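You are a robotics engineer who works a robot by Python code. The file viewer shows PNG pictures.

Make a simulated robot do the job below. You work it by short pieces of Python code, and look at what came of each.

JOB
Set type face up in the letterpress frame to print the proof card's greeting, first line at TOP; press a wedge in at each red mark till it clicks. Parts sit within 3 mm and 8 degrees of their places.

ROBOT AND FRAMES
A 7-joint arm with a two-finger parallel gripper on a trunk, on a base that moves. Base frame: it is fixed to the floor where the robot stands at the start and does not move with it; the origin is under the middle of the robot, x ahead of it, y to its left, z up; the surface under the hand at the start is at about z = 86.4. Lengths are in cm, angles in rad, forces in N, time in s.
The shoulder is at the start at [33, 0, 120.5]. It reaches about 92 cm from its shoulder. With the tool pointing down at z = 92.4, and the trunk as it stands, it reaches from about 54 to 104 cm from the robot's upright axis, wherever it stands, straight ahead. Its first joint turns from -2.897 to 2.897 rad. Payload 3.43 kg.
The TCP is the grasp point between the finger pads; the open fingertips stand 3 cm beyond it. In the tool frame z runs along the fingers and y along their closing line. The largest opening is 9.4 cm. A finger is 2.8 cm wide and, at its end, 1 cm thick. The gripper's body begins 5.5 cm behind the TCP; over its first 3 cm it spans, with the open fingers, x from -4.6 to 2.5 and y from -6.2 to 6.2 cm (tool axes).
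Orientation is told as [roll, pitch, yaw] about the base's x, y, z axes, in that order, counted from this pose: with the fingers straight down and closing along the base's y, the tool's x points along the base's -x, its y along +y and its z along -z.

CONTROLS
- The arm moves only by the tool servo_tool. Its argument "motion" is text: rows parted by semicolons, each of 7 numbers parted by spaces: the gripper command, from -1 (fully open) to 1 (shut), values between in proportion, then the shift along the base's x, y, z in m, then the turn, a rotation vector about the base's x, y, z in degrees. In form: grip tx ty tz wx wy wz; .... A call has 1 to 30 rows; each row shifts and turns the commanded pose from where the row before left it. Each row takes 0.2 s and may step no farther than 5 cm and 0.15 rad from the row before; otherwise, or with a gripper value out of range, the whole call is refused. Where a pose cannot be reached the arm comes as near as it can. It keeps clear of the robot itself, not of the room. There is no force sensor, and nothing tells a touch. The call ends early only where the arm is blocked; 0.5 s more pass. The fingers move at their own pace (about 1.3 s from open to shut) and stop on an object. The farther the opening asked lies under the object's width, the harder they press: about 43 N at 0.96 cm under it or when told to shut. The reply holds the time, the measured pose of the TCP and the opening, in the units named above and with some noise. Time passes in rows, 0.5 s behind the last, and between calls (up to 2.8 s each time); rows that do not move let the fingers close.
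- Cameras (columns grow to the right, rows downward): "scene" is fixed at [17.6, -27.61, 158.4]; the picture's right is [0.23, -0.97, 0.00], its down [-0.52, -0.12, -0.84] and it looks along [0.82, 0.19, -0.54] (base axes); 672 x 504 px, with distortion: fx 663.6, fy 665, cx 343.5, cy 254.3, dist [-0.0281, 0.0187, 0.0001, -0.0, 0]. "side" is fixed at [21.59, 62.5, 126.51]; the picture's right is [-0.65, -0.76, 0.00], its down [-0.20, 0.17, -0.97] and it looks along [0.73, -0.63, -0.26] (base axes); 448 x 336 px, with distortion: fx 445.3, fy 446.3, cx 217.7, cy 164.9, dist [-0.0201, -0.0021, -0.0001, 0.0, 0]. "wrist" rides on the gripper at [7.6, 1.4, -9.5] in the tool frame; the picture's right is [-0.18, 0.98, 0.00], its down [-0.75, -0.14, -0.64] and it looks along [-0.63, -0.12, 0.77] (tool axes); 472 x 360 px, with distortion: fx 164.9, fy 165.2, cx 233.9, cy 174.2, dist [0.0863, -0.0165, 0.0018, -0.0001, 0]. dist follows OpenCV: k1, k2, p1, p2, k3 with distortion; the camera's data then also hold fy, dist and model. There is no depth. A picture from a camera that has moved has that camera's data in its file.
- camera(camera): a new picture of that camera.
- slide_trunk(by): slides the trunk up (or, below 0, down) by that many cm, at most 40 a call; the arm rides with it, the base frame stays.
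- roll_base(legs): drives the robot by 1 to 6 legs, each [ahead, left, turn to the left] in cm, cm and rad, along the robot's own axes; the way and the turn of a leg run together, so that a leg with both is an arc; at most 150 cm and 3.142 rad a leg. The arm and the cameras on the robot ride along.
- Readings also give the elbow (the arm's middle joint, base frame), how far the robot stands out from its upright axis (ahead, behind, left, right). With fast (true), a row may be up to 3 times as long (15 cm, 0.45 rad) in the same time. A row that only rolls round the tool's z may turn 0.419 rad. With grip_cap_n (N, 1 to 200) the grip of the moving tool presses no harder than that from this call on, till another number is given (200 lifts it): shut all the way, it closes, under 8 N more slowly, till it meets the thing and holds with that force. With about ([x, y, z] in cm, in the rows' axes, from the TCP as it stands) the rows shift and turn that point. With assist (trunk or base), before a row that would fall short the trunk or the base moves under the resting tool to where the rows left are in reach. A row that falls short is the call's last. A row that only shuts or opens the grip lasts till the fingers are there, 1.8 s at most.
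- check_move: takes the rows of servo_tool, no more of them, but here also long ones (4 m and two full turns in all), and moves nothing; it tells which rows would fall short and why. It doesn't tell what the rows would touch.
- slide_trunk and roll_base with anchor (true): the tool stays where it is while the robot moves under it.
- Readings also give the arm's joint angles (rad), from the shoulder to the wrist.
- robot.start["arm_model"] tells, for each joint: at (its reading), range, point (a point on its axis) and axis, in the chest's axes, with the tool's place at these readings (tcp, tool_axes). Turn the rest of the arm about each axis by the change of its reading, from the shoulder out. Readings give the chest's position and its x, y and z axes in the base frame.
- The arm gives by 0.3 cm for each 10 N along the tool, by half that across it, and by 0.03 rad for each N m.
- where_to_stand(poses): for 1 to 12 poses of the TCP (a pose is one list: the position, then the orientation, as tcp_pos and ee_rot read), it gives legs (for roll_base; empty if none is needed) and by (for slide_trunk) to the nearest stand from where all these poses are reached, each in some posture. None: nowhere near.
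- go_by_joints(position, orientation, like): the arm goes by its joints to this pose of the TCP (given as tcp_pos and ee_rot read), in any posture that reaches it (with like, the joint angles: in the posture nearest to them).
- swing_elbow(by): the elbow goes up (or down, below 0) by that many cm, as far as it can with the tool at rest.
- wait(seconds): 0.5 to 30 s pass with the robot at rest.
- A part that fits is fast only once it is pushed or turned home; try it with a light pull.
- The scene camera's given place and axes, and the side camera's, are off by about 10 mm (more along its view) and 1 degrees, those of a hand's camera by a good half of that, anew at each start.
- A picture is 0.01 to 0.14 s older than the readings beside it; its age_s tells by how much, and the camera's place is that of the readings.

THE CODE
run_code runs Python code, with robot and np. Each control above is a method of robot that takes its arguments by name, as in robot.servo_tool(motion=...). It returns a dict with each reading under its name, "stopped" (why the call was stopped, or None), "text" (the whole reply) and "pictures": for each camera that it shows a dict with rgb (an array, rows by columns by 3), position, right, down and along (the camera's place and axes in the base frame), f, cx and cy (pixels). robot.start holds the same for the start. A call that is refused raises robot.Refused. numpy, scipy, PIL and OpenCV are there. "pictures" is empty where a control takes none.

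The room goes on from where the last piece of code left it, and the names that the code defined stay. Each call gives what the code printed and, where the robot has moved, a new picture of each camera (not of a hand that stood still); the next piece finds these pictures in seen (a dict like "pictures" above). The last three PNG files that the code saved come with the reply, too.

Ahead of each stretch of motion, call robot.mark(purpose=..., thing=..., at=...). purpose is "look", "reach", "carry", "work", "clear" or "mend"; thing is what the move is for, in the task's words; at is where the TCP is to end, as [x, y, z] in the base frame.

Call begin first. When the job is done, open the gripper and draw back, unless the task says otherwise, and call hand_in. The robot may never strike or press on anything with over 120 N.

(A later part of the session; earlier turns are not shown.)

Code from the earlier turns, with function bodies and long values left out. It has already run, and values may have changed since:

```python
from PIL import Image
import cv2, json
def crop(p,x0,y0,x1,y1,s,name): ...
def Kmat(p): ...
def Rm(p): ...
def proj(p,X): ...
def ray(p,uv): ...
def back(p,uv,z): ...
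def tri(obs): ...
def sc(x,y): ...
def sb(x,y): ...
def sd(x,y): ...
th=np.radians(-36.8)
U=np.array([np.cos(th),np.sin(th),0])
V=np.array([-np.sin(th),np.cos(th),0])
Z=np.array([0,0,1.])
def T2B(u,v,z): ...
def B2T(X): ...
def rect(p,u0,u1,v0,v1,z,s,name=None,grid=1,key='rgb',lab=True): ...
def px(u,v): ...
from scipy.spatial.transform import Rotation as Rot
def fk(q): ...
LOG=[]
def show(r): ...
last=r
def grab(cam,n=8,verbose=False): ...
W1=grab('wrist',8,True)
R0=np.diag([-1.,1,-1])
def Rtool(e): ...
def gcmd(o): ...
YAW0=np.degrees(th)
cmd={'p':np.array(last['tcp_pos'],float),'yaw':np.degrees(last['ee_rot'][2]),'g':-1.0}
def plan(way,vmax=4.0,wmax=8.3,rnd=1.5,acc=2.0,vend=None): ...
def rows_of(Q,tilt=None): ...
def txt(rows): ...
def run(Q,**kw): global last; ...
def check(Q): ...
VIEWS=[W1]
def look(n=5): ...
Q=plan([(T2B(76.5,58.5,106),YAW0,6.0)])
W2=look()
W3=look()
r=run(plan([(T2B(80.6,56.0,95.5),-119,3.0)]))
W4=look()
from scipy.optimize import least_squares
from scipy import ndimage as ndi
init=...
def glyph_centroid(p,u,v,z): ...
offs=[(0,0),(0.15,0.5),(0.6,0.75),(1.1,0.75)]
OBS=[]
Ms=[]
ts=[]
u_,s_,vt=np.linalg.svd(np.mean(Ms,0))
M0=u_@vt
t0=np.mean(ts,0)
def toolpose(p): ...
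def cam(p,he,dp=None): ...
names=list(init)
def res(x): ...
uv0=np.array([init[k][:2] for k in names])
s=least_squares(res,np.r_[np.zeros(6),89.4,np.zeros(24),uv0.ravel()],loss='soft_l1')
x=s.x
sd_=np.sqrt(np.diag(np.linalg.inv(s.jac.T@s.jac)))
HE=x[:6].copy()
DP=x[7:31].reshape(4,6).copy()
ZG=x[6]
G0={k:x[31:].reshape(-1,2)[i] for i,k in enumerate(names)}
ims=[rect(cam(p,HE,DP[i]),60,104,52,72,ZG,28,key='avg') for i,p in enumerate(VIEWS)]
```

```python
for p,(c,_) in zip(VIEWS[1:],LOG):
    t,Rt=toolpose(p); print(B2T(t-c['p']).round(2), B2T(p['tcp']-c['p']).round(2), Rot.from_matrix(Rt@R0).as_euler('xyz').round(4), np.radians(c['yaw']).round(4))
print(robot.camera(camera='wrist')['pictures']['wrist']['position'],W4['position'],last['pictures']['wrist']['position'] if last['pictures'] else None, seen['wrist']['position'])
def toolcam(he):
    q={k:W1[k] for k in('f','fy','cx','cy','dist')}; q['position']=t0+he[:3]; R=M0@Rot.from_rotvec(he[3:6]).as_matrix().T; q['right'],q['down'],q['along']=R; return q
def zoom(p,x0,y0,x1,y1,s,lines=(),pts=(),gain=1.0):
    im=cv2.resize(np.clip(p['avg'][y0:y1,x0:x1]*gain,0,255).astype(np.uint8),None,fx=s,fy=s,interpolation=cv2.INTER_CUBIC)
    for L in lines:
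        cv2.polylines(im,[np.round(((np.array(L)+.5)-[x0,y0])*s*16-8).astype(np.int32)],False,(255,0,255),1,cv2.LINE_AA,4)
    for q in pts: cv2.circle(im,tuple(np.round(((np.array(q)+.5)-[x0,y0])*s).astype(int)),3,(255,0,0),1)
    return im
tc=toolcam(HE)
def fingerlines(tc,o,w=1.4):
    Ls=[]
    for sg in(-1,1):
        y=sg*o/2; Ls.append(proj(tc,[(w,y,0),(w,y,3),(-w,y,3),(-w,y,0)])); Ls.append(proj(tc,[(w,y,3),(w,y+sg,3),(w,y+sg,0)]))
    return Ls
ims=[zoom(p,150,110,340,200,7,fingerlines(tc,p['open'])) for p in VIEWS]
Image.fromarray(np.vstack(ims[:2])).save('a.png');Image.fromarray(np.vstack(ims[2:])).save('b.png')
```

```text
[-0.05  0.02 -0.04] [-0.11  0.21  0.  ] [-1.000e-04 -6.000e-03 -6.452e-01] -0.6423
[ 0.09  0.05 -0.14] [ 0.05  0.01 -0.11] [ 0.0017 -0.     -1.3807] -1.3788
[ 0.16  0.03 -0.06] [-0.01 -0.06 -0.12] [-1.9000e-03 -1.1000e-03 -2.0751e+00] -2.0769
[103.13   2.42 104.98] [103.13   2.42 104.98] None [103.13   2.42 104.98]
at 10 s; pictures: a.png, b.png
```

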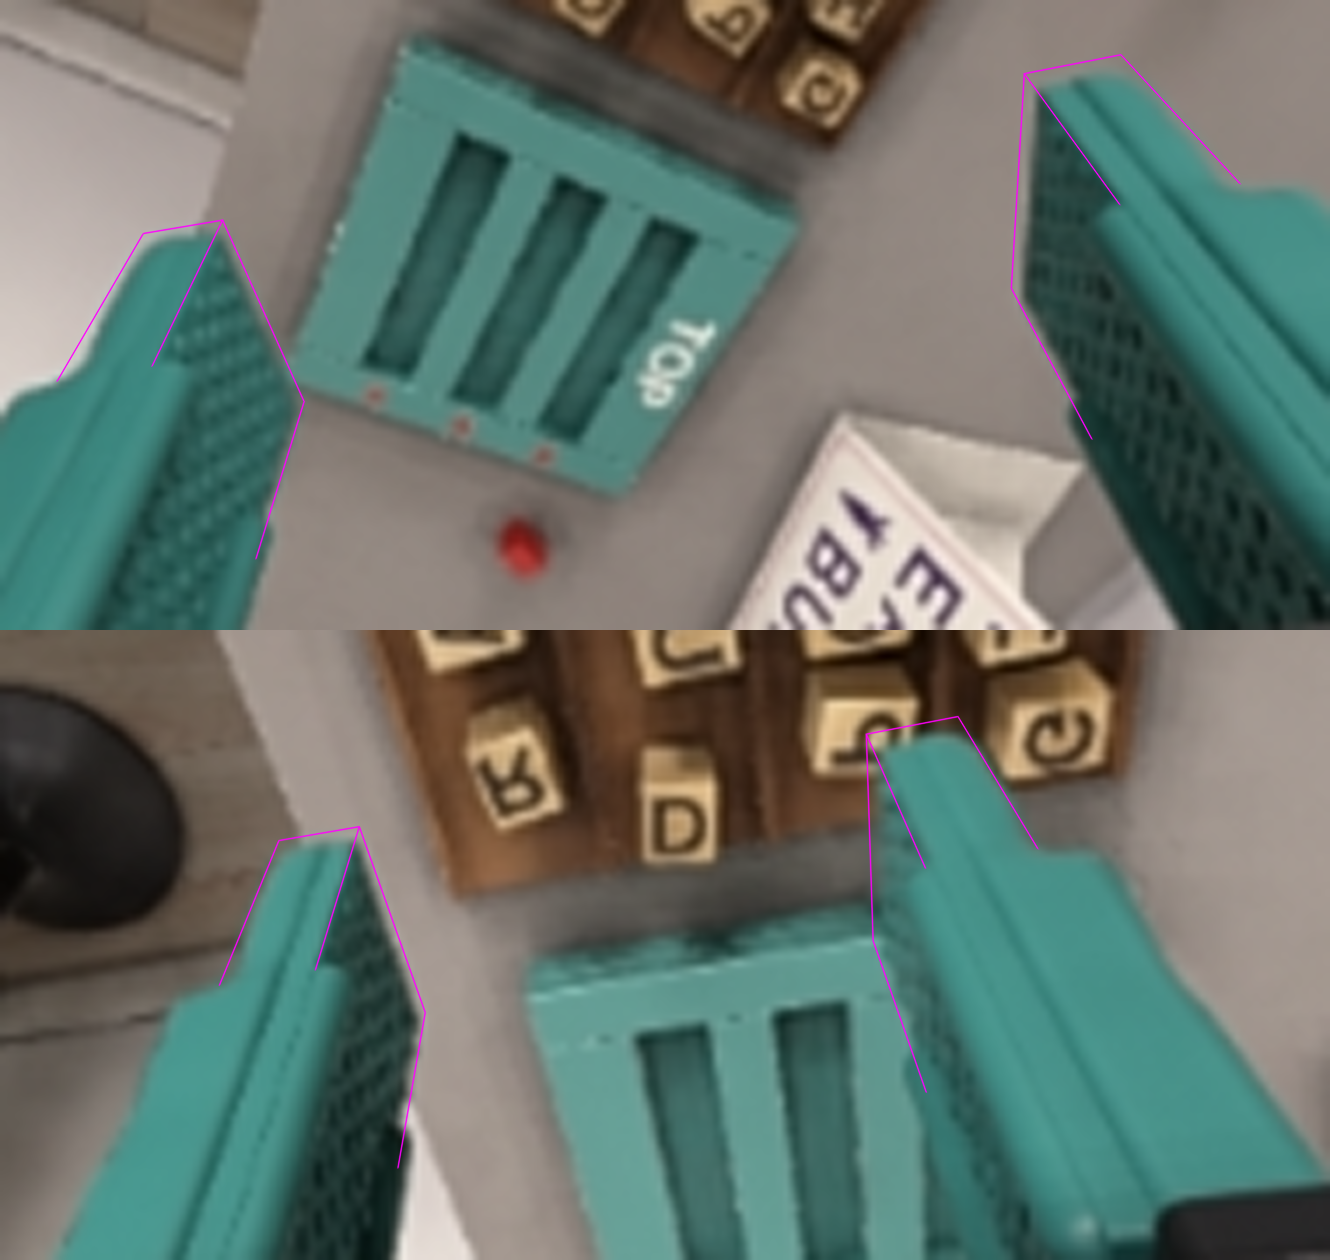

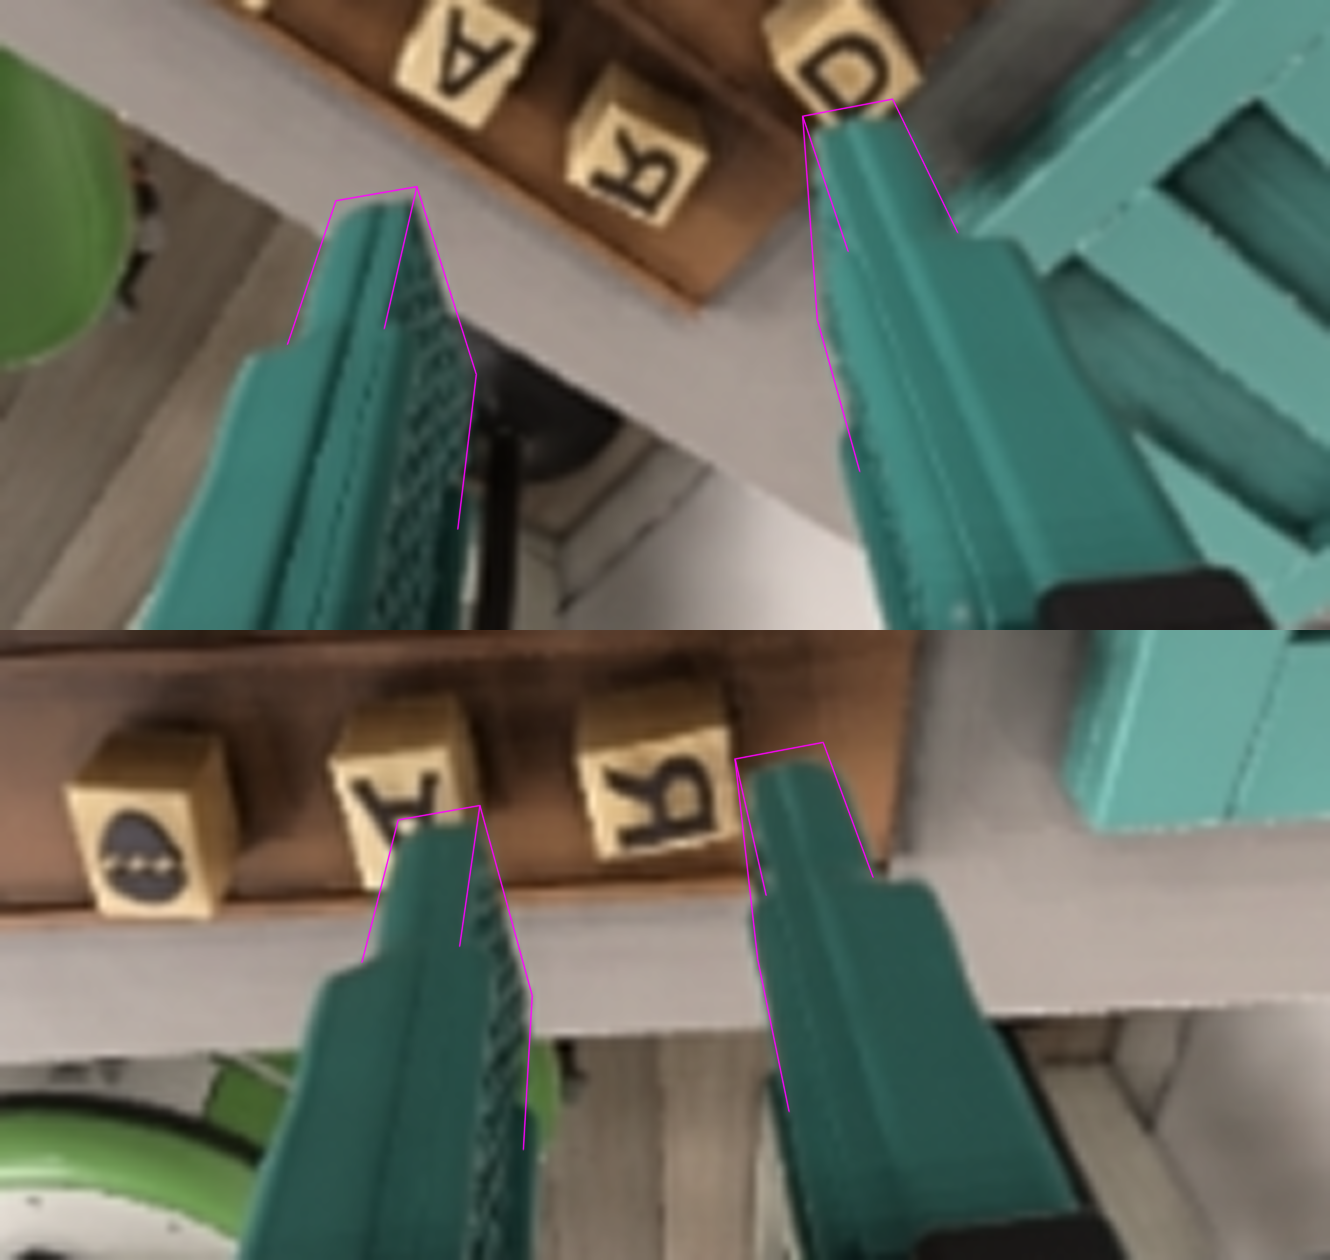

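```python
def rot2(a): a=np.radians(a); return np.array([[np.cos(a),-np.sin(a)],[np.sin(a),np.cos(a)]])
def uvz(P): P=np.asarray(P,float); return P[...,0:1]*U+P[...,1:2]*V+P[...,2:3]*Z
def rect_edges(c,a,w,l,z):
    """4 top edges (A,B,outward normal) in base coords; order: left,right,bottom,top of the piece"""
    R=rot2(a); out=[]
    for (x0,y0,x1,y1,nx,ny) in [(-1,-1,-1,1,-1,0),(1,-1,1,1,1,0),(-1,-1,1,-1,0,-1),(-1,1,1,1,0,1)]:
        A=np.r_[c+R@[x0*w/2,y0*l/2],z];B=np.r_[c+R@[x1*w/2,y1*l/2],z];n=np.r_[R@[nx,ny],0]
        out.append((uvz(A),uvz(B),uvz(n)))
    return out
def sample(img,xy): return ndi.map_coordinates(img,[xy[...,1],xy[...,0]],order=3,mode='nearest',prefilter=False)
def chan(p,key):
    k='ch_'+key; d=p.setdefault('cache',{})
    if k not in d:
        a=p['avg']; im={'G':a[...,1],'R':a[...,0],'B':a[...,2],'L':a.mean(2),'GR':a[...,1]-a[...,0],'RB':a[...,0]-a[...,2],'RG':a[...,0]-a[...,1]}[key]
        d[k]=ndi.spline_filter(im.astype(float),3)
    return d[k]
def gripmask(p):
    d=p.setdefault('cache',{})
    if 'gm' not in d:
        m=np.zeros((360,472),np.uint8); tc=toolcam(HE); o=p['open']
        for sg in(-1,1):
            for (x,y1,z0,z1) in [(1.45,1.1,-0.3,3.05),(1.7,1.8,-5.5,0.2)]:
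                P=[(a*x,sg*(o/2-0.05+b*y1),z) for a in(-1,1) for b in(0,1) for z in(z0,z1)]
                cv2.fillConvexPoly(m,cv2.convexHull(np.round(proj(tc,P)).astype(np.int32)),1)
        cv2.fillPoly(m,[np.array([(100,218),(385,190),(471,190),(471,359),(0,359),(0,280)])],1)
        m[:2]=1;m[:,:2]=1;m[:,-2:]=1; d['gm']=m
    return d['gm']
def measure(c,p,A,B,n,key,pol,rng=2.0,thr=8,trim=0.15,step=1.5,mask=None,useg=True):
    """find edge points; pol=+1: channel rises along n. returns (t, pixel, pixel normal)"""
    if min((A-c['position'])@c['along'],(B-c['position'])@c['along'])<1: return []
    ab=proj(c,[A,B]); N=int(np.linalg.norm(ab[1]-ab[0])*(1-2*trim)/step)+1
    if not np.isfinite(N) or N>400: return []
    t=np.linspace(trim,1-trim,max(N,2)); X=A+t[:,None]*(B-A); q=proj(c,X); tg=proj(c,X+0.01*(B-A)/np.linalg.norm(B-A))-q; tg/=np.linalg.norm(tg,axis=1)[:,None]
    nn=np.c_[-tg[:,1],tg[:,0]]; nn*=np.sign(((proj(c,X+0.02*n)-q)*nn).sum(1))[:,None]
    s=np.arange(-rng-.5,rng+.51,0.125); img=chan(p,key)
    prof=np.mean([sample(img,q[:,None]+s[None,:,None]*nn[:,None]+k*tg[:,None]) for k in(-.6,0,.6)],0)
    g=pol*(prof[:,8:]-prof[:,:-8]); sg=s[4:-4]; out=[]; gm=gripmask(p) if useg else np.zeros(img.shape,np.uint8)
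    Xc=(X-c['position'])@Rm(c).T; okr=np.hypot(Xc[:,0],Xc[:,1])/Xc[:,2]<1.6
    for i in range(len(t)):
        x,y=np.round(q[i]).astype(int)
        if not okr[i] or not(3<=x<img.shape[1]-3 and 3<=y<img.shape[0]-3) or gm[y-1:y+2,x-1:x+2].any(): continue
        if mask is not None and mask[y,x]: continue
        j=np.argmax(g[i])
        if j==0 or j==len(sg)-1 or g[i,j]<thr: continue
        a,b,d=g[i,j-1:j+2]; off=sg[j]+0.125*0.5*(a-d)/(a-2*b+d-1e-9)
        out.append((t[i],q[i]+off*nn[i],nn[i]))
    return out
def pack(m): return (np.array([a[0] for a in m]),np.array([a[1] for a in m]),np.array([a[2] for a in m]))
def eres(c,A,B,m): return ((proj(c,A+m[0][:,None]*(B-A))-m[1])*m[2]).sum(1)
def side_px(c,A,B,n,h):
    M=(A+B)/2
    if (c['position']-M)@n<=0: return 0
    q=proj(c,[A,B,M,M-h*Z]); tg=q[1]-q[0]; tg/=np.linalg.norm(tg); d=q[3]-q[2]; return abs(d[0]*tg[1]-d[1]*tg[0])
def meas_type(c,p,pose,w,l,z,rng,mask=None,h=2.0):
    out=[]
    for e,(A,B,n) in enumerate(rect_edges(pose[:2],pose[2],w,l,z)):
        sp=side_px(c,A,B,n,h)
        if 0.4<sp<2.5: continue
        m=measure(c,p,A,B,n,'G',-1,rng,thr=15,mask=mask)
        if len(m)>=2: out.append((e,pack(m),sp>0.4))
    return out
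# frame: fu,fv,fa,fz,CL,CW,PI,mL,mR,mT,mB
def frame_edges(F):
    fu,fv,fa,fz,CL,CW,PI,mL,mR,mT,mB=F; R=rot2(fa); o=np.array([fu,fv]); E=[]
    for k in(1,0,-1): E+=rect_edges(o+R@[CL/2,k*PI],fa,CL,CW,fz)
    E+=rect_edges(o+R@[(CL+mR-mL)/2,(mT-mB)/2],fa,CL+mL+mR,mT+mB,fz); return E
def meas_frame(c,p,F,rng,mask=None):
    out=[]
    for e,(A,B,n) in enumerate(frame_edges(F)):
        if e<12: m=measure(c,p,A,B,n,'G',1,rng,thr=12,trim=0.06 if e%4>1 else .15,step=2.5,mask=mask)
        else:
            if side_px(c,A,B,n,2)>0.3: continue
            m=measure(c,p,A,B,n,'R',1,rng,thr=8,trim=0.04,step=3,mask=mask)
        if len(m)>=2: out.append((e,pack(m)))
    return out
TY={k:np.array([*G0[k],init[k][2]],float) for k in names}; TD=np.array([1.7,2.0,ZG-0.08])
FR=np.array([89.85,62.25,0,88.2,11.95,2.15,4.08,1.95,1.95,8.4,8.4])
# first each type alone
cs=[cam(p,HE,DP[i]) for i,p in enumerate(VIEWS)]
for k in names:
    for rng in(2.5,2.0,1.2):
        ms=[(c,meas_type(c,p,TY[k],*TD,rng)) for c,p in zip(cs,VIEWS)]
        def f(x):
            E=rect_edges(x[:2],x[2],*TD); return np.concatenate([eres(c,E[e][0],E[e][1],m) for c,mm in ms for e,m,_ in mm]+[(x-TY[k])*[.5,.5,.02]])
        TY[k]=least_squares(f,TY[k],loss='cauchy',f_scale=0.4).x
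for rng in(3,2,1.5):
    ms=[(c,meas_frame(c,p,FR,rng)) for c,p in zip(cs,VIEWS)]
    def f(x):
        E=frame_edges(x); return np.concatenate([eres(c,E[e][0],E[e][1],m) for c,mm in ms for e,m in mm]+[(x-FR)*.3])
    s=least_squares(f,FR,loss='cauchy',f_scale=0.4); FR=s.x; print(FR.round(3),np.median(abs(s.fun)))
def overlay(p,c,box,s,types=None,gain=1.0,extra=()):
    Ls=list(extra)
    for k,t in (types if types is not None else TY).items(): Ls+=[proj(c,np.linspace(A,B,4)) for A,B,n in rect_edges(t[:2],t[2],*TD) if (A-c['position'])@c['along']>0.5*np.linalg.norm(A-c['position'])]
    Ls+=[proj(c,np.linspace(A,B,12)) for A,B,n in frame_edges(FR) if min((A-c['position'])@c['along']/np.linalg.norm(A-c['position']),(B-c['position'])@c['along']/np.linalg.norm(B-c['position']))>0.5]
    return zoom(p,*box,s,Ls,gain=gain)
Image.fromarray(overlay(VIEWS[2],cs[2],(80,0,400,200),4)).save('a.png')
Image.fromarray(overlay(VIEWS[3],cs[3],(40,0,400,170),4)).save('b.png')
Image.fromarray(overlay(VIEWS[0],cs[0],(180,0,350,190),6)).save('c.png')
```

```text
[90.375 62.154  0.468 87.918 12.362  2.317  4.235  1.741  1.854  8.764
  8.156] 0.16135352610393583
[90.355 62.159  0.472 87.94  12.352  2.314  4.23   1.769  1.858  8.754
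  8.126] 0.14865843709065862
[90.348 62.159  0.473 87.952 12.344  2.312  4.227  1.779  1.859  8.747
  8.116] 0.1405215848774236
at 10 s; pictures: a.png, b.png, c.png
```

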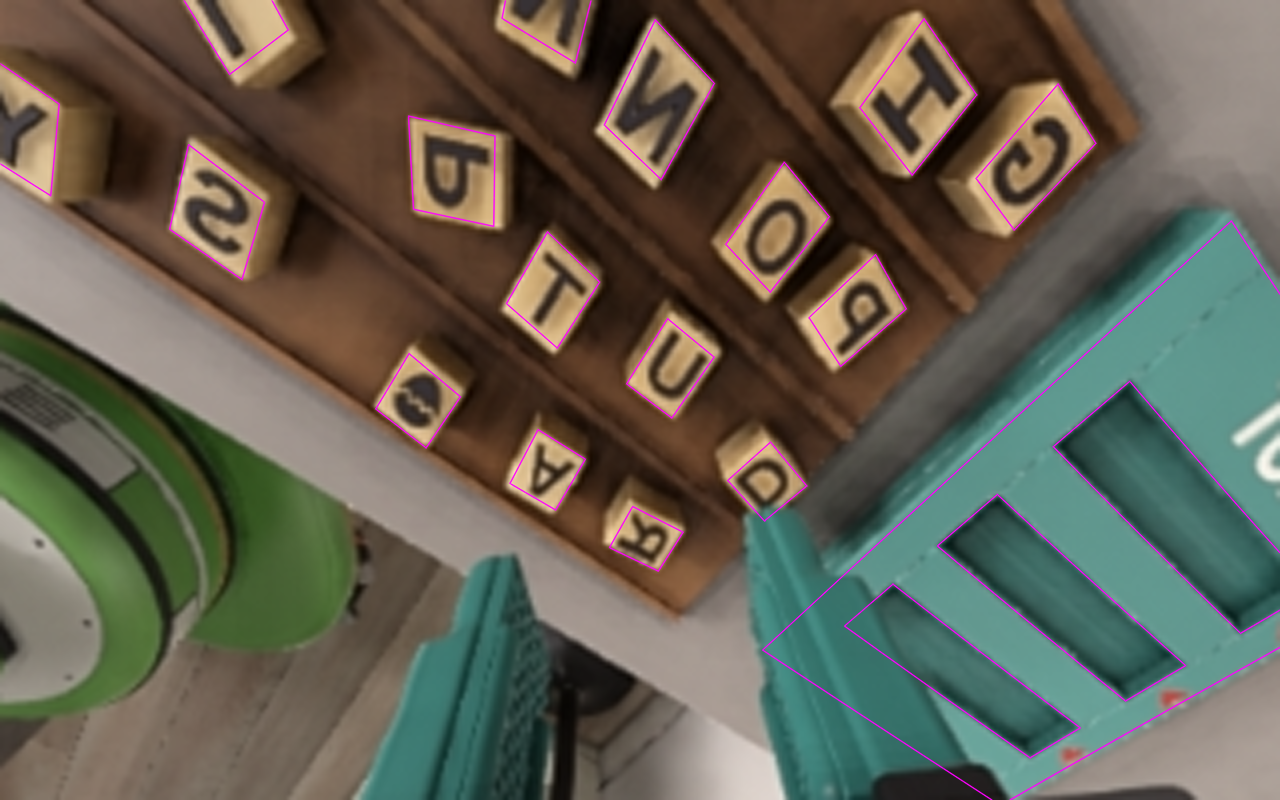

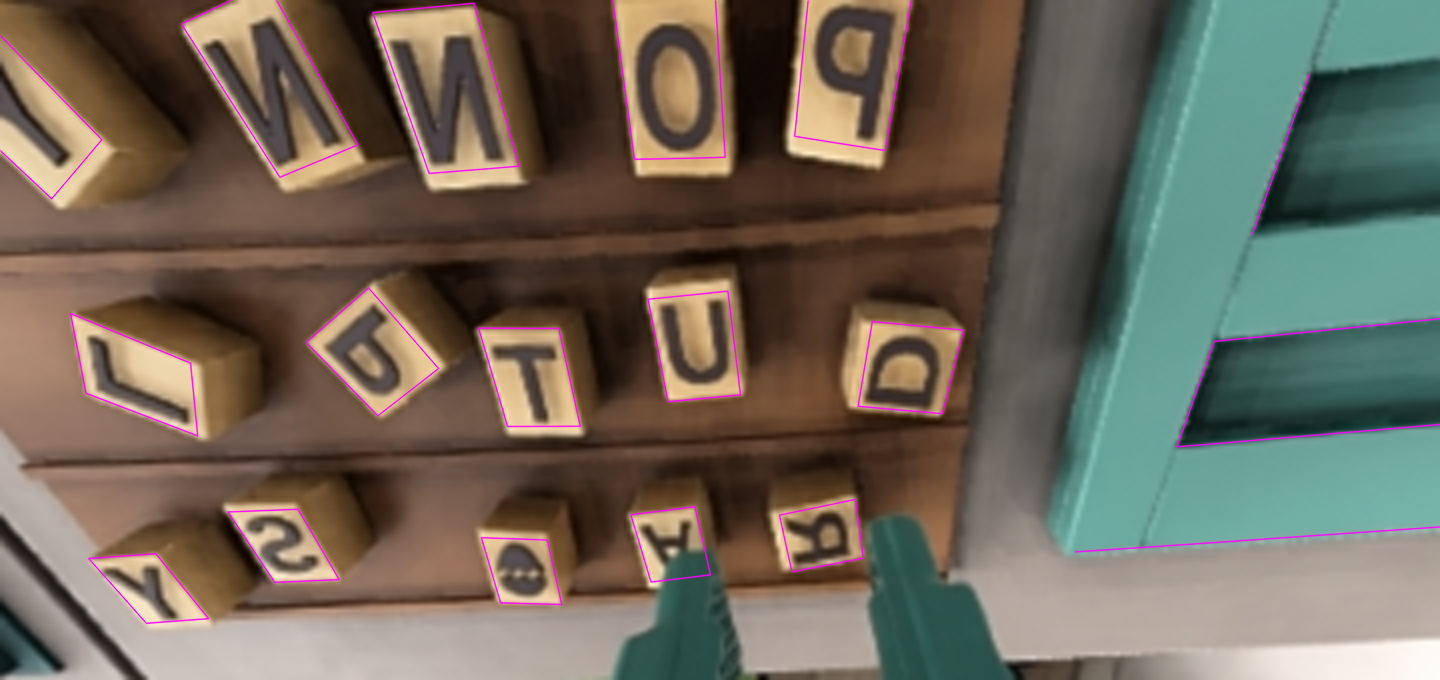

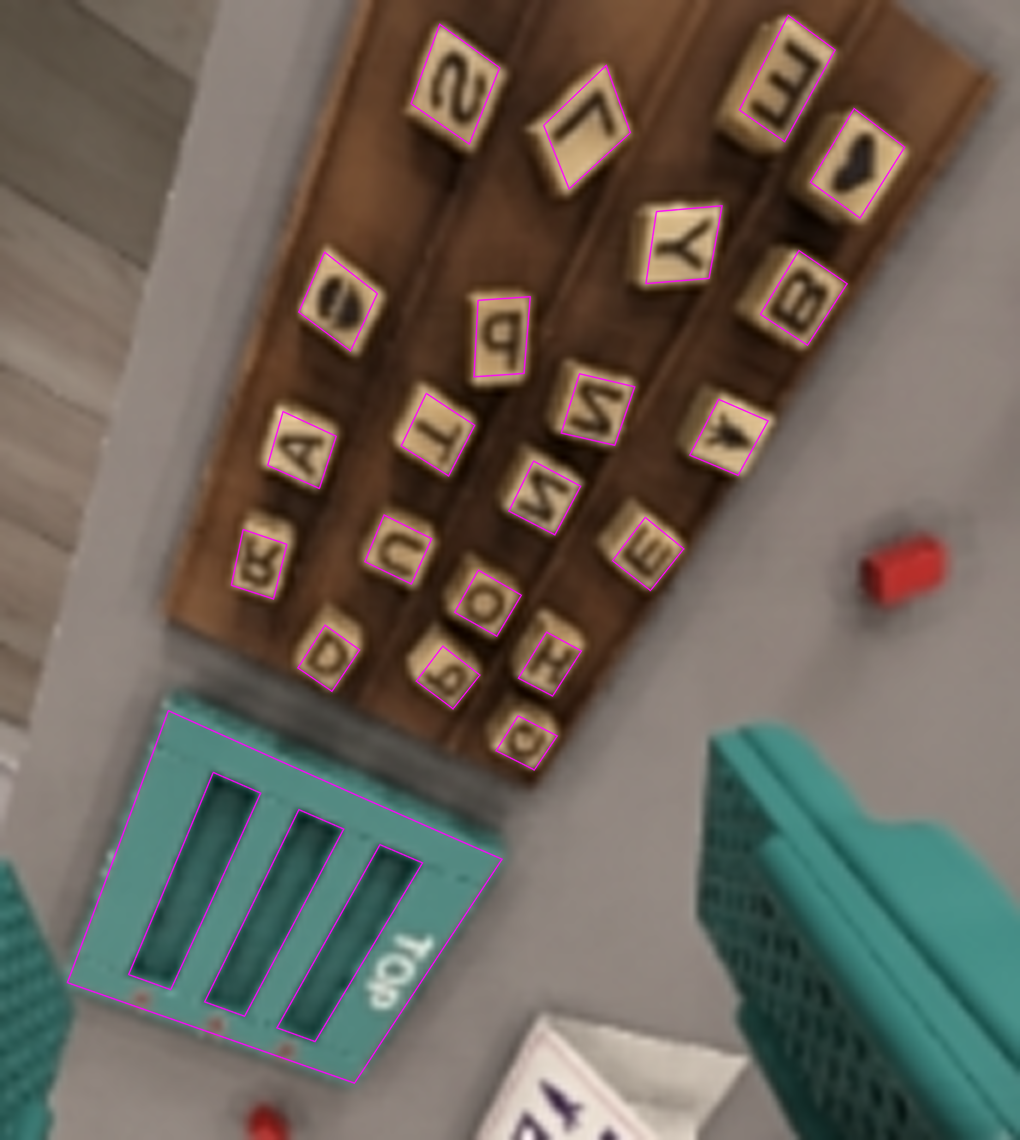

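```python
TD=np.array([1.8,2.2,ZG-0.08])
def refit_types(keys,views,cs,rngs=(2.5,2.0,1.2)):
    for k in keys:
        for rng in rngs:
            ms=[(c,meas_type(c,p,TY[k],*TD,rng)) for c,p in zip(cs,views)]
            def f(x):
                E=rect_edges(x[:2],x[2],*TD); return np.concatenate([eres(c,E[e][0],E[e][1],m)*(0.5 if cr else 1) for c,mm in ms for e,m,cr in mm]+[(x-TY[k])*[.5,.5,.02]])
            TY[k]=least_squares(f,TY[k],loss='cauchy',f_scale=0.4).x
for k in names: TY[k][:2]=(TY[k][:2]+G0[k])/2
refit_types(names,VIEWS,cs,(3.5,2.5,1.5))
FG=np.array([1.25,0.0,0.0,1.25,0.0])  # front half width, gap offset, tip z offset, back half width, spare
def finger_edges(o,FG):
    wf,go,dz,wb,_=FG; E=[]
    for sg in(-1,1):
        y=sg*(o/2+go); z=3+dz
        E.append((np.array([wf,y,z]),np.array([-wb,y,z]),np.array([0,0,1.])))
        E.append((np.array([-wb,y,z]),np.array([-wb,y,0.9]),np.array([-1,0,0.])))
        E.append((np.array([wf,y,z]),np.array([wf,y+sg*0.7,z]),np.array([0,0,1.])))
    return E
def meas_fing(tc,p,rng):
    out=[]
    for e,(A,B,n) in enumerate(finger_edges(p['open'],FG)):
        if e in(3,4) and p['open']<4: continue
        m=measure(tc,p,A,B,n,'GR',-1,rng,thr=8,trim=0.2,step=1.5,useg=False)
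        if len(m)>=2: out.append((e,pack(m)))
    return out
def bundle(views,rng=1.3):
    global HE,DP,TD,FR,FG
    n=len(views); cs=[cam(p,HE,DP[i]) for i,p in enumerate(views)]
    mt={k:[meas_type(c,p,TY[k],*TD,rng) for c,p in zip(cs,views)] for k in names}
    mf=[meas_frame(c,p,FR,rng) for c,p in zip(cs,views)]
    mg=[meas_fing(toolcam(HE),p,rng+0.7) for p in views]
    x0=np.r_[HE,DP.ravel(),TD,FR,FG,0,np.array([TY[k] for k in names]).ravel()]
    def un(x):
        i=6+6*n; return x[:6],x[6:i].reshape(n,6),x[i:i+3],x[i+3:i+14],x[i+14:i+19],x[i+19],x[i+20:].reshape(-1,3)
    def f(x,parts=False):
        he,dp,td,fr,fg,bias,ty=un(x); cs=[cam(p,he,dp[i]) for i,p in enumerate(views)]; a=[];b=[];g=[]
        for j,k in enumerate(names):
            E=rect_edges(ty[j,:2],ty[j,2],*td)
            for c,mm in zip(cs,mt[k]): a+=[(eres(c,E[e][0],E[e][1],m)+(0 if cr else bias))*(0.5 if cr else 1)/0.3 for e,m,cr in mm]
        E=frame_edges(fr)
        for c,mm in zip(cs,mf): b+=[eres(c,E[e][0],E[e][1],m)/0.3 for e,m in mm]
        tc=toolcam(he)
        for p,mm in zip(views,mg):
            E=finger_edges(p['open'],fg); g+=[eres(tc,E[e][0],E[e][1],m)/0.4 for e,m in mm]
        pr=[he[:3]/0.6,he[3:]/0.012,(dp/np.array([.04]*3+[.001]*3)).ravel(),[(fg[0]-fg[3])/0.03,fg[1]/0.1,fg[2]/0.05,fg[4],bias/0.3],(x-x0)[-66:]*0.05,(fr-FR)*0.1]
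        if parts: return [np.median(abs(np.concatenate(q))) for q in(a,b,g)]
        return np.concatenate(a+b+g+pr)
    s=least_squares(f,x0,loss='soft_l1',max_nfev=12,x_scale='jac')
    HE,DP,TD,FR,FG,bias,ty=[np.copy(a) for a in un(s.x)]
    for j,k in enumerate(names): TY[k]=ty[j]
    sd_=un(np.sqrt(np.diag(np.linalg.pinv(s.jac.T@s.jac))))
    print('HE',HE.round(4),sd_[0].round(4),'\nTD',TD.round(3),sd_[2].round(3),'bias',bias,'\nFR',FR.round(3),'\nFG',FG.round(3),f(s.x,True)); print(DP.round(4))
import time; t_=time.time()
bundle(VIEWS,1.5); bundle(VIEWS,1.1); print(time.time()-t_)
cs=[cam(p,HE,DP[i]) for i,p in enumerate(VIEWS)]
print({k:v.round(2).tolist() for k,v in TY.items()})
tc=toolcam(HE)
fl=lambda p:[proj(tc,[A,B]) for A,B,n in finger_edges(p['open'],FG)]
Image.fromarray(overlay(VIEWS[2],cs[2],(80,0,400,200),4,extra=fl(VIEWS[2]))).save('a.png')
Image.fromarray(overlay(VIEWS[3],cs[3],(40,0,400,190),4,extra=fl(VIEWS[3]))).save('b.png')
Image.fromarray(overlay(VIEWS[0],cs[0],(170,0,350,190),6,extra=fl(VIEWS[0]))).save('c.png')
```

```text
HE [-0.1831 -0.5316 -0.0304 -0.0037 -0.003   0.0021] [0.0323 0.022  0.3371 0.0011 0.0011 0.0017] 
TD [ 1.751  2.173 88.619] [0.007 0.007 0.342] bias 0.34108923471055463 
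FR [90.298 62.169  0.502 87.97  12.291  2.301  4.204  5.598  1.83   8.697
  8.08 ] 
FG [ 1.342  0.06  -0.195  1.358  0.   ] [np.float64(0.2500805237146994), np.float64(0.4746553062195807), np.float64(0.3476038580185981)]
[[ 0.0442  0.0194  0.0053  0.0006 -0.0004  0.0002]
 [-0.0016  0.0848  0.012   0.0001  0.      0.0002]
 [-0.0319 -0.0246  0.0152 -0.0003  0.0012 -0.001 ]
 [ 0.0247 -0.0199 -0.0145  0.     -0.0007 -0.0001]]
HE [-2.0210e-01 -5.4940e-01  1.5229e+00 -3.1000e-03 -2.7000e-03 -4.0000e-04] [3.0700e-02 2.2600e-02 2.3643e+00 1.1000e-03 1.1000e-03 1.6000e-03] 
TD [ 1.752  2.174 87.049] [0.007 0.007 2.364] bias 0.3373435437198717 
FR [90.295 62.171  0.676 86.383 12.275  2.304  4.207  4.089  1.834  8.69
  8.086] 
FG [ 1.362  0.045  1.288  1.363 -0.   ] [np.float64(0.2497215462465575), np.float64(0.44589362339323063), np.float64(0.2633679341947788)]
[[ 0.0184  0.0166  0.0043  0.0007 -0.0002  0.0003]
 [-0.0273  0.0866  0.0043  0.0001  0.0003  0.0003]
 [-0.0302 -0.0304 -0.0015 -0.0003  0.0017 -0.001 ]
 [ 0.0351 -0.0287 -0.0307 -0.0003 -0.0009  0.0001]]
48.9616060256958
{'heart': [63.79, 67.48, 180.52], 'B': [66.82, 68.17, 1.41], 'carrot': [70.6, 68.76, 187.58], 'E1': [74.76, 68.39, -6.85], 'H': [79.63, 67.43, -90.08], 'G': [82.87, 68.35, -1.27], 'E2': [63.39, 64.2, 91.43], 'Y2': [67.39, 63.77, 27.78], 'N1': [71.94, 63.89, 13.18], 'N2': [74.91, 63.76, 1.6], 'O': [78.91, 63.8, -1.53], 'P1': [81.93, 63.86, -9.64], 'L': [66.6, 59.48, 62.54], 'P2': [71.8, 59.91, 118.57], 'T': [74.95, 59.24, -1.22], 'U': [78.77, 59.93, 2.78], 'D': [83.33, 59.18, 81.8], 'Y1': [63.36, 54.27, 2.3], 'S': [67.47, 55.59, 0.76], 'egg': [73.25, 54.67, -4.61], 'A': [77.45, 55.08, 184.16], 'R': [81.38, 55.29, -81.44]}
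at 10 s; pictures: a.png, b.png, c.png
```

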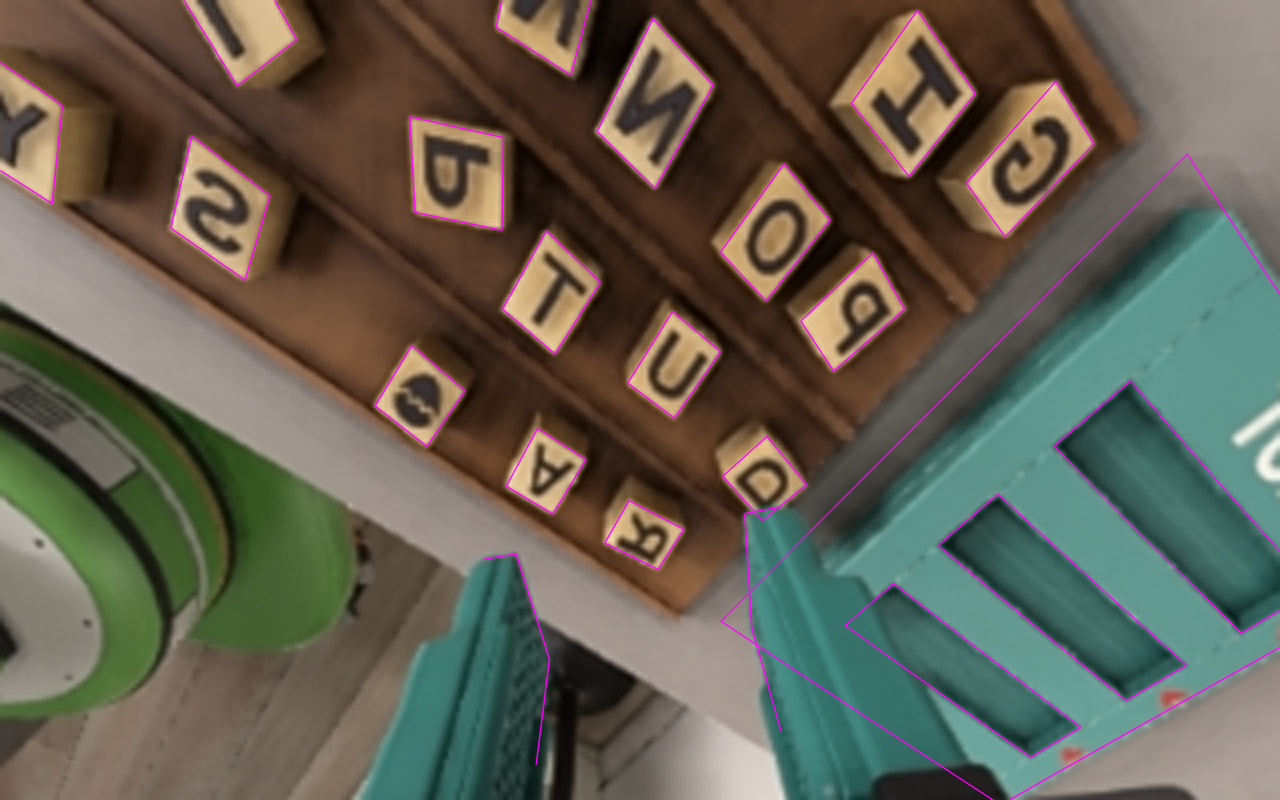

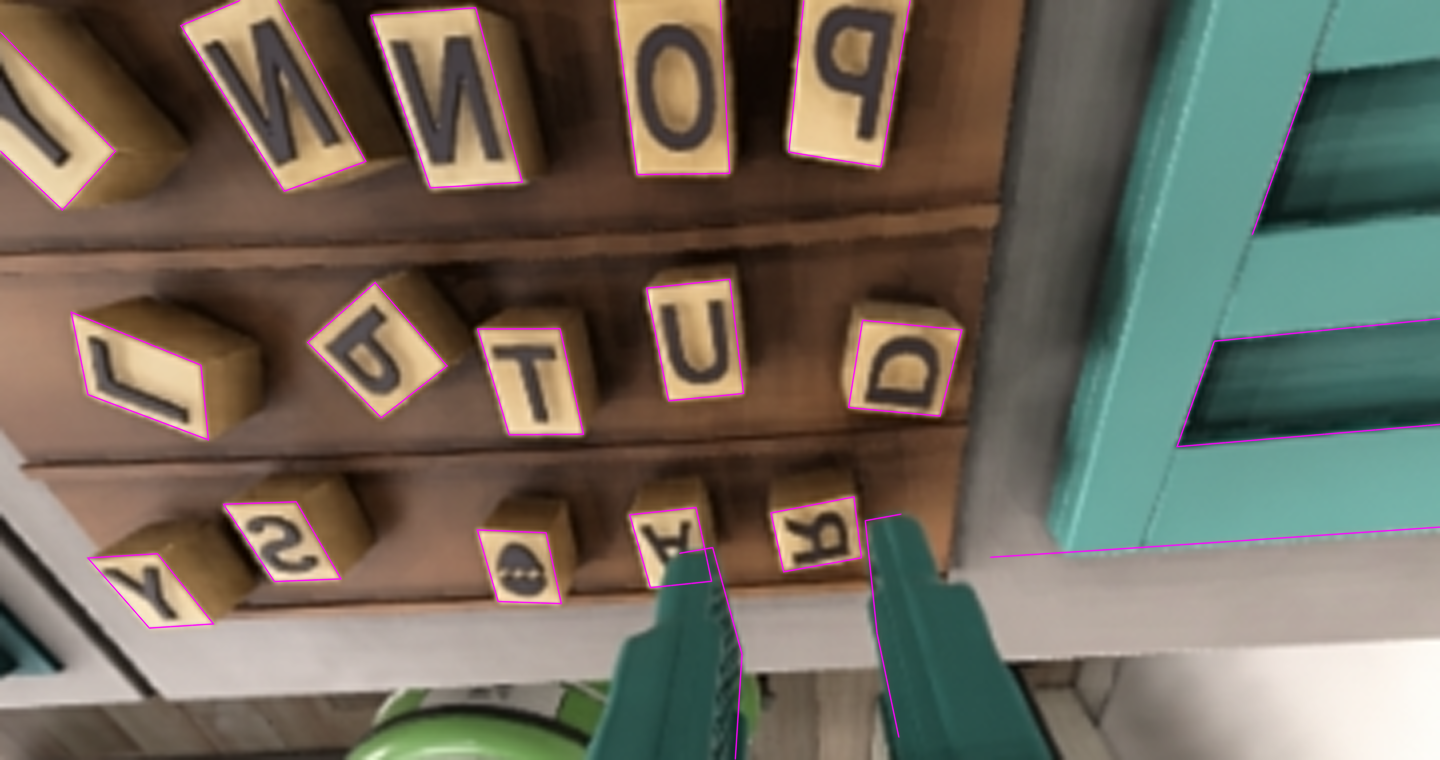

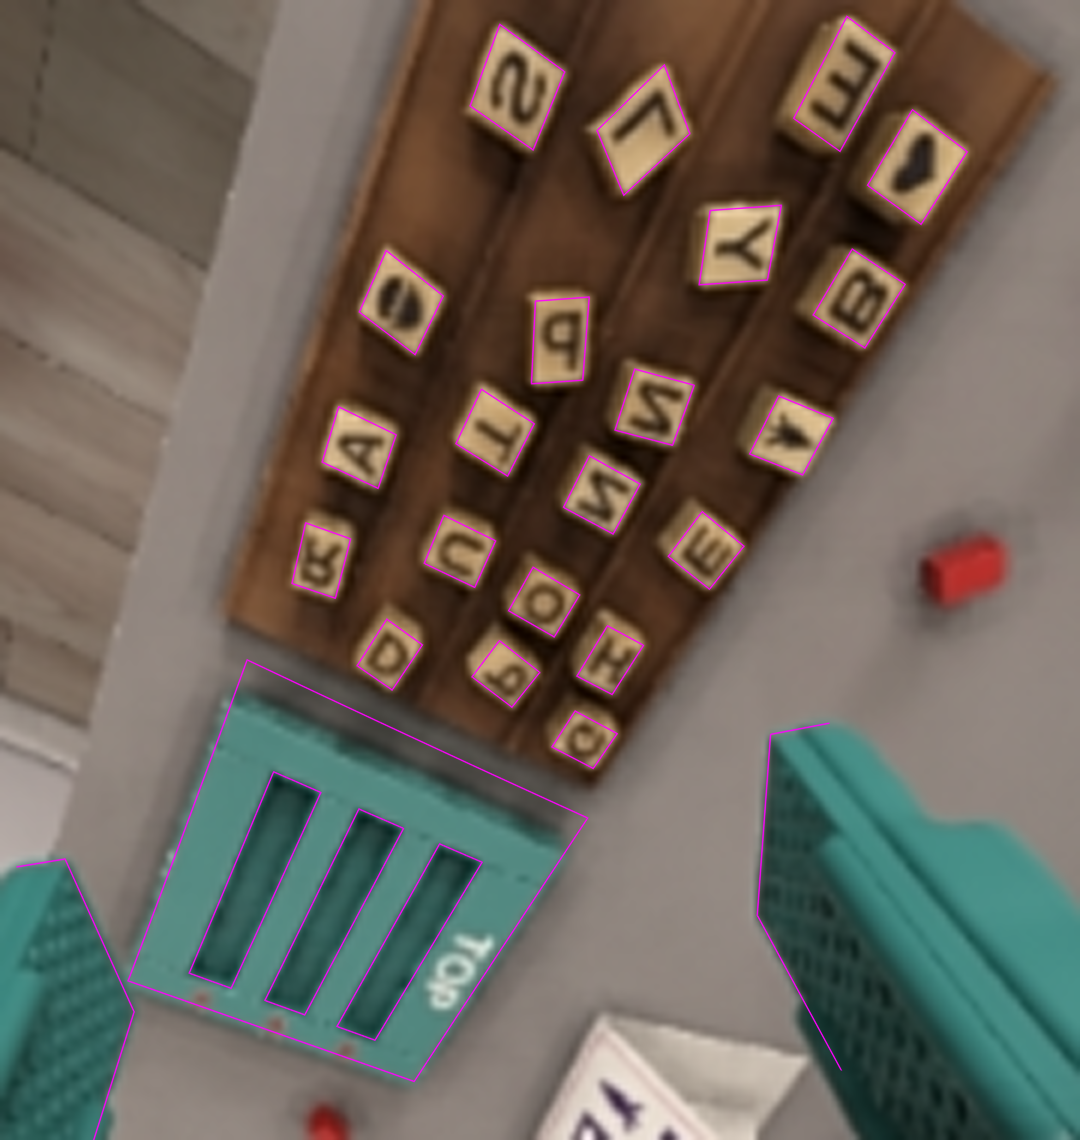

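```python
dz=FG[2]; HE[2]-=dz; TD[2]+=dz; FR[3]+=dz; FG[2]=0; FR[7]=1.83
print(HE,TD,FR)
cs=[cam(p,HE,DP[i]) for i,p in enumerate(VIEWS)]
def cub(c,t,h,w=None,l=None,z=None):
    w=w or TD[0]; l=l or TD[1]; z=z or TD[2]; L=[]
    for A,B,n in rect_edges(t[:2],t[2],w,l,z):
        L.append(proj(c,[A,B]))
        if (c['position']-A)@n>0: L.append(proj(c,[A,A-h*Z,B-h*Z,B]))
    return L
# profiles down the side faces and channel walls
import matplotlib; matplotlib.use('Agg'); import matplotlib.pyplot as plt
fig,ax=plt.subplots(2,1,figsize=(12,10)); hs=np.arange(-0.3,3,0.02)
for i in(1,2,3):
    c=cs[i];p=VIEWS[i]
    for k in names:
        for A,B,n in rect_edges(TY[k][:2],TY[k][2],*TD):
            if side_px(c,A,B,n,2)>8:
                X=A+np.linspace(.3,.7,5)[:,None,None]*(B-A)-hs[None,:,None]*Z; q=proj(c,X)
                if q.min()>2 and q[...,1].max()<190 and q[...,0].max()<470 and not gripmask(p)[q[...,1].astype(int),q[...,0].astype(int)].any(): ax[0].plot(hs,sample(chan(p,'G'),q).mean(0),label=f'{i}{k}')
    for e,(A,B,n) in enumerate(frame_edges(FR)[:12]):
        if side_px(c,A,B,-n,1)>2.5:
            X=A+np.linspace(.1,.4,25)[:,None,None]*(B-A)-hs[None,:,None]*Z if e%4>1 else A+np.linspace(.35,.65,9)[:,None,None]*(B-A)-hs[None,:,None]*Z; q=proj(c,X)
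            if q.min()>2 and q[...,1].max()<190 and q[...,0].max()<470 and not gripmask(p)[q[...,1].astype(int),q[...,0].astype(int)].any(): ax[1].plot(hs,sample(chan(p,'G'),q).mean(0),label=f'{i} e{e}')
for a in ax: a.legend(fontsize=7,ncol=3); a.grid(); a.set_xticks(np.arange(0,3,.2))
plt.savefig('a.png',dpi=90); plt.close()
Image.fromarray(zoom(VIEWS[3],290,0,472,150,7,gain=1.4)).save('b.png')
Image.fromarray(zoom(VIEWS[3],20,0,290,170,5,sum([cub(cs[3],TY[k],2.0) for k in('Y2','L','S','Y1','P2','N2','egg','R')],[]),gain=1.4)).save('c.png')
```

```text
[-2.02050428e-01 -5.49375953e-01  2.34662040e-01 -3.06147310e-03
 -2.74867656e-03 -4.41186121e-04] [ 1.75217591  2.17358988 88.33707674] [90.29490846 62.17114876  0.67647846 87.67141374 12.27489242  2.30438044
  4.20741582  1.83        1.83434845  8.68984021  8.08598345]
Traceback (most recent call last):
  File "code15", line 12, in <module>
    import matplotlib; matplotlib.use('Agg'); import matplotlib.pyplot as plt
    ^^^^^^^^^^^^^^^^^
ModuleNotFoundError: No module named 'matplotlib'
at 10 s; pictures: none, as the robot has not moved
```

```python
hs=np.arange(-0.3,3,0.02)
def peaks(pr,lo):
    g=np.gradient(ndi.gaussian_filter1d(pr,2)); g[hs<lo]=0; a=abs(g); idx=[j for j in range(1,len(a)-1) if a[j]>a[j-1] and a[j]>=a[j+1]]; idx.sort(key=lambda j:-a[j]); return [(round(hs[j],2),round(g[j]*5,1)) for j in idx[:3]]
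for i in(1,2,3):
    c=cs[i];p=VIEWS[i]
    for k in names:
        for A,B,n in rect_edges(TY[k][:2],TY[k][2],*TD):
            if side_px(c,A,B,n,2)>8:
                X=A+np.linspace(.3,.7,5)[:,None,None]*(B-A)-hs[None,:,None]*Z; q=proj(c,X)
                if q.min()>2 and q[...,1].max()<190 and q[...,0].max()<470 and not gripmask(p)[q[...,1].astype(int),q[...,0].astype(int)].any(): print(i,k,str(peaks(sample(chan(p,'G'),q).mean(0),0.8)).replace('np.float64',''))
    for e,(A,B,n) in enumerate(frame_edges(FR)[:12]):
        if side_px(c,A,B,-n,1)>1.5:
            X=A+np.linspace(.1,.4,25)[:,None,None]*(B-A)-hs[None,:,None]*Z if e%4>1 else A+np.linspace(.35,.65,9)[:,None,None]*(B-A)-hs[None,:,None]*Z; q=proj(c,X)
            if q.min()>2 and q[...,1].max()<190 and q[...,0].max()<470 and not gripmask(p)[q[...,1].astype(int),q[...,0].astype(int)].any(): print(i,'e',e,sample(chan(p,'G'),q).mean(0)[15:115:5].round(0))
Image.fromarray(zoom(VIEWS[3],290,0,472,150,7,gain=1.4)).save('b.png')
Image.fromarray(zoom(VIEWS[3],20,0,290,170,5,sum([cub(cs[3],TY[k],2.0) for k in('Y2','L','S','Y1','P2','N2','egg','R')],[]),gain=1.4)).save('c.png')
Image.fromarray(zoom(VIEWS[2],300,60,420,200,8,gain=1.4)).save('a.png')
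```

```text
2 Y1 [((2.16), (-10.0)), ((1.24), (-4.8)), ((2.54), (2.4))]
2 e 1 [130. 109.  99.  98.  98.  97.  92.  82.  72.  67.  70.  75.  79.  83.
  87.  92.  96.  99. 102. 104.]
2 e 3 [121. 115. 109. 105. 101.  97.  93.  89.  85.  81.  77.  73.  71.  69.
  67.  67.  68.  69.  72.  74.]
2 e 5 [131. 108.  97.  94.  94.  93.  88.  80.  74.  73.  75.  80.  85.  87.
  90.  92.  95.  97. 100. 101.]
2 e 9 [133. 112. 100.  96.  96.  94.  90.  85.  81.  81.  83.  86.  89.  92.
  94.  95.  97.  99. 101. 103.]
3 Y2 [((2.16), (-10.3)), ((1.12), (-5.9)), ((0.88), (-5.1))]
3 Y2 [((2.1), (-4.7)), ((0.8), (-3.8)), ((1.44), (-3.0))]
3 N1 [((2.88), (34.5)), ((2.16), (-7.6)), ((1.14), (-1.5))]
3 L [((2.12), (-7.1)), ((1.26), (-3.9)), ((2.72), (3.7))]
3 L [((2.14), (-8.8)), ((1.38), (-5.2)), ((0.8), (-4.2))]
3 P2 [((2.14), (-5.9)), ((0.8), (-3.7)), ((1.4), (-2.9))]
3 Y1 [((2.68), (67.2)), ((2.12), (-15.6)), ((2.94), (-14.4))]
3 S [((2.14), (-10.4)), ((2.46), (4.6)), ((1.3), (-4.6))]
3 egg [((2.14), (-4.1)), ((0.84), (-3.9)), ((2.66), (3.7))]
3 e 6 [111. 101.  93.  85.  80.  74.  70.  66.  62.  59.  55.  52.  49.  47.
  45.  44.  43.  43.  43.  43.]
3 e 10 [108.  83.  65.  55.  51.  50.  49.  48.  47.  46.  45.  45.  45.  47.
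  50.  53.  57.  60.  63.  65.]
at 10 s; pictures: b.png, c.png, a.png
```

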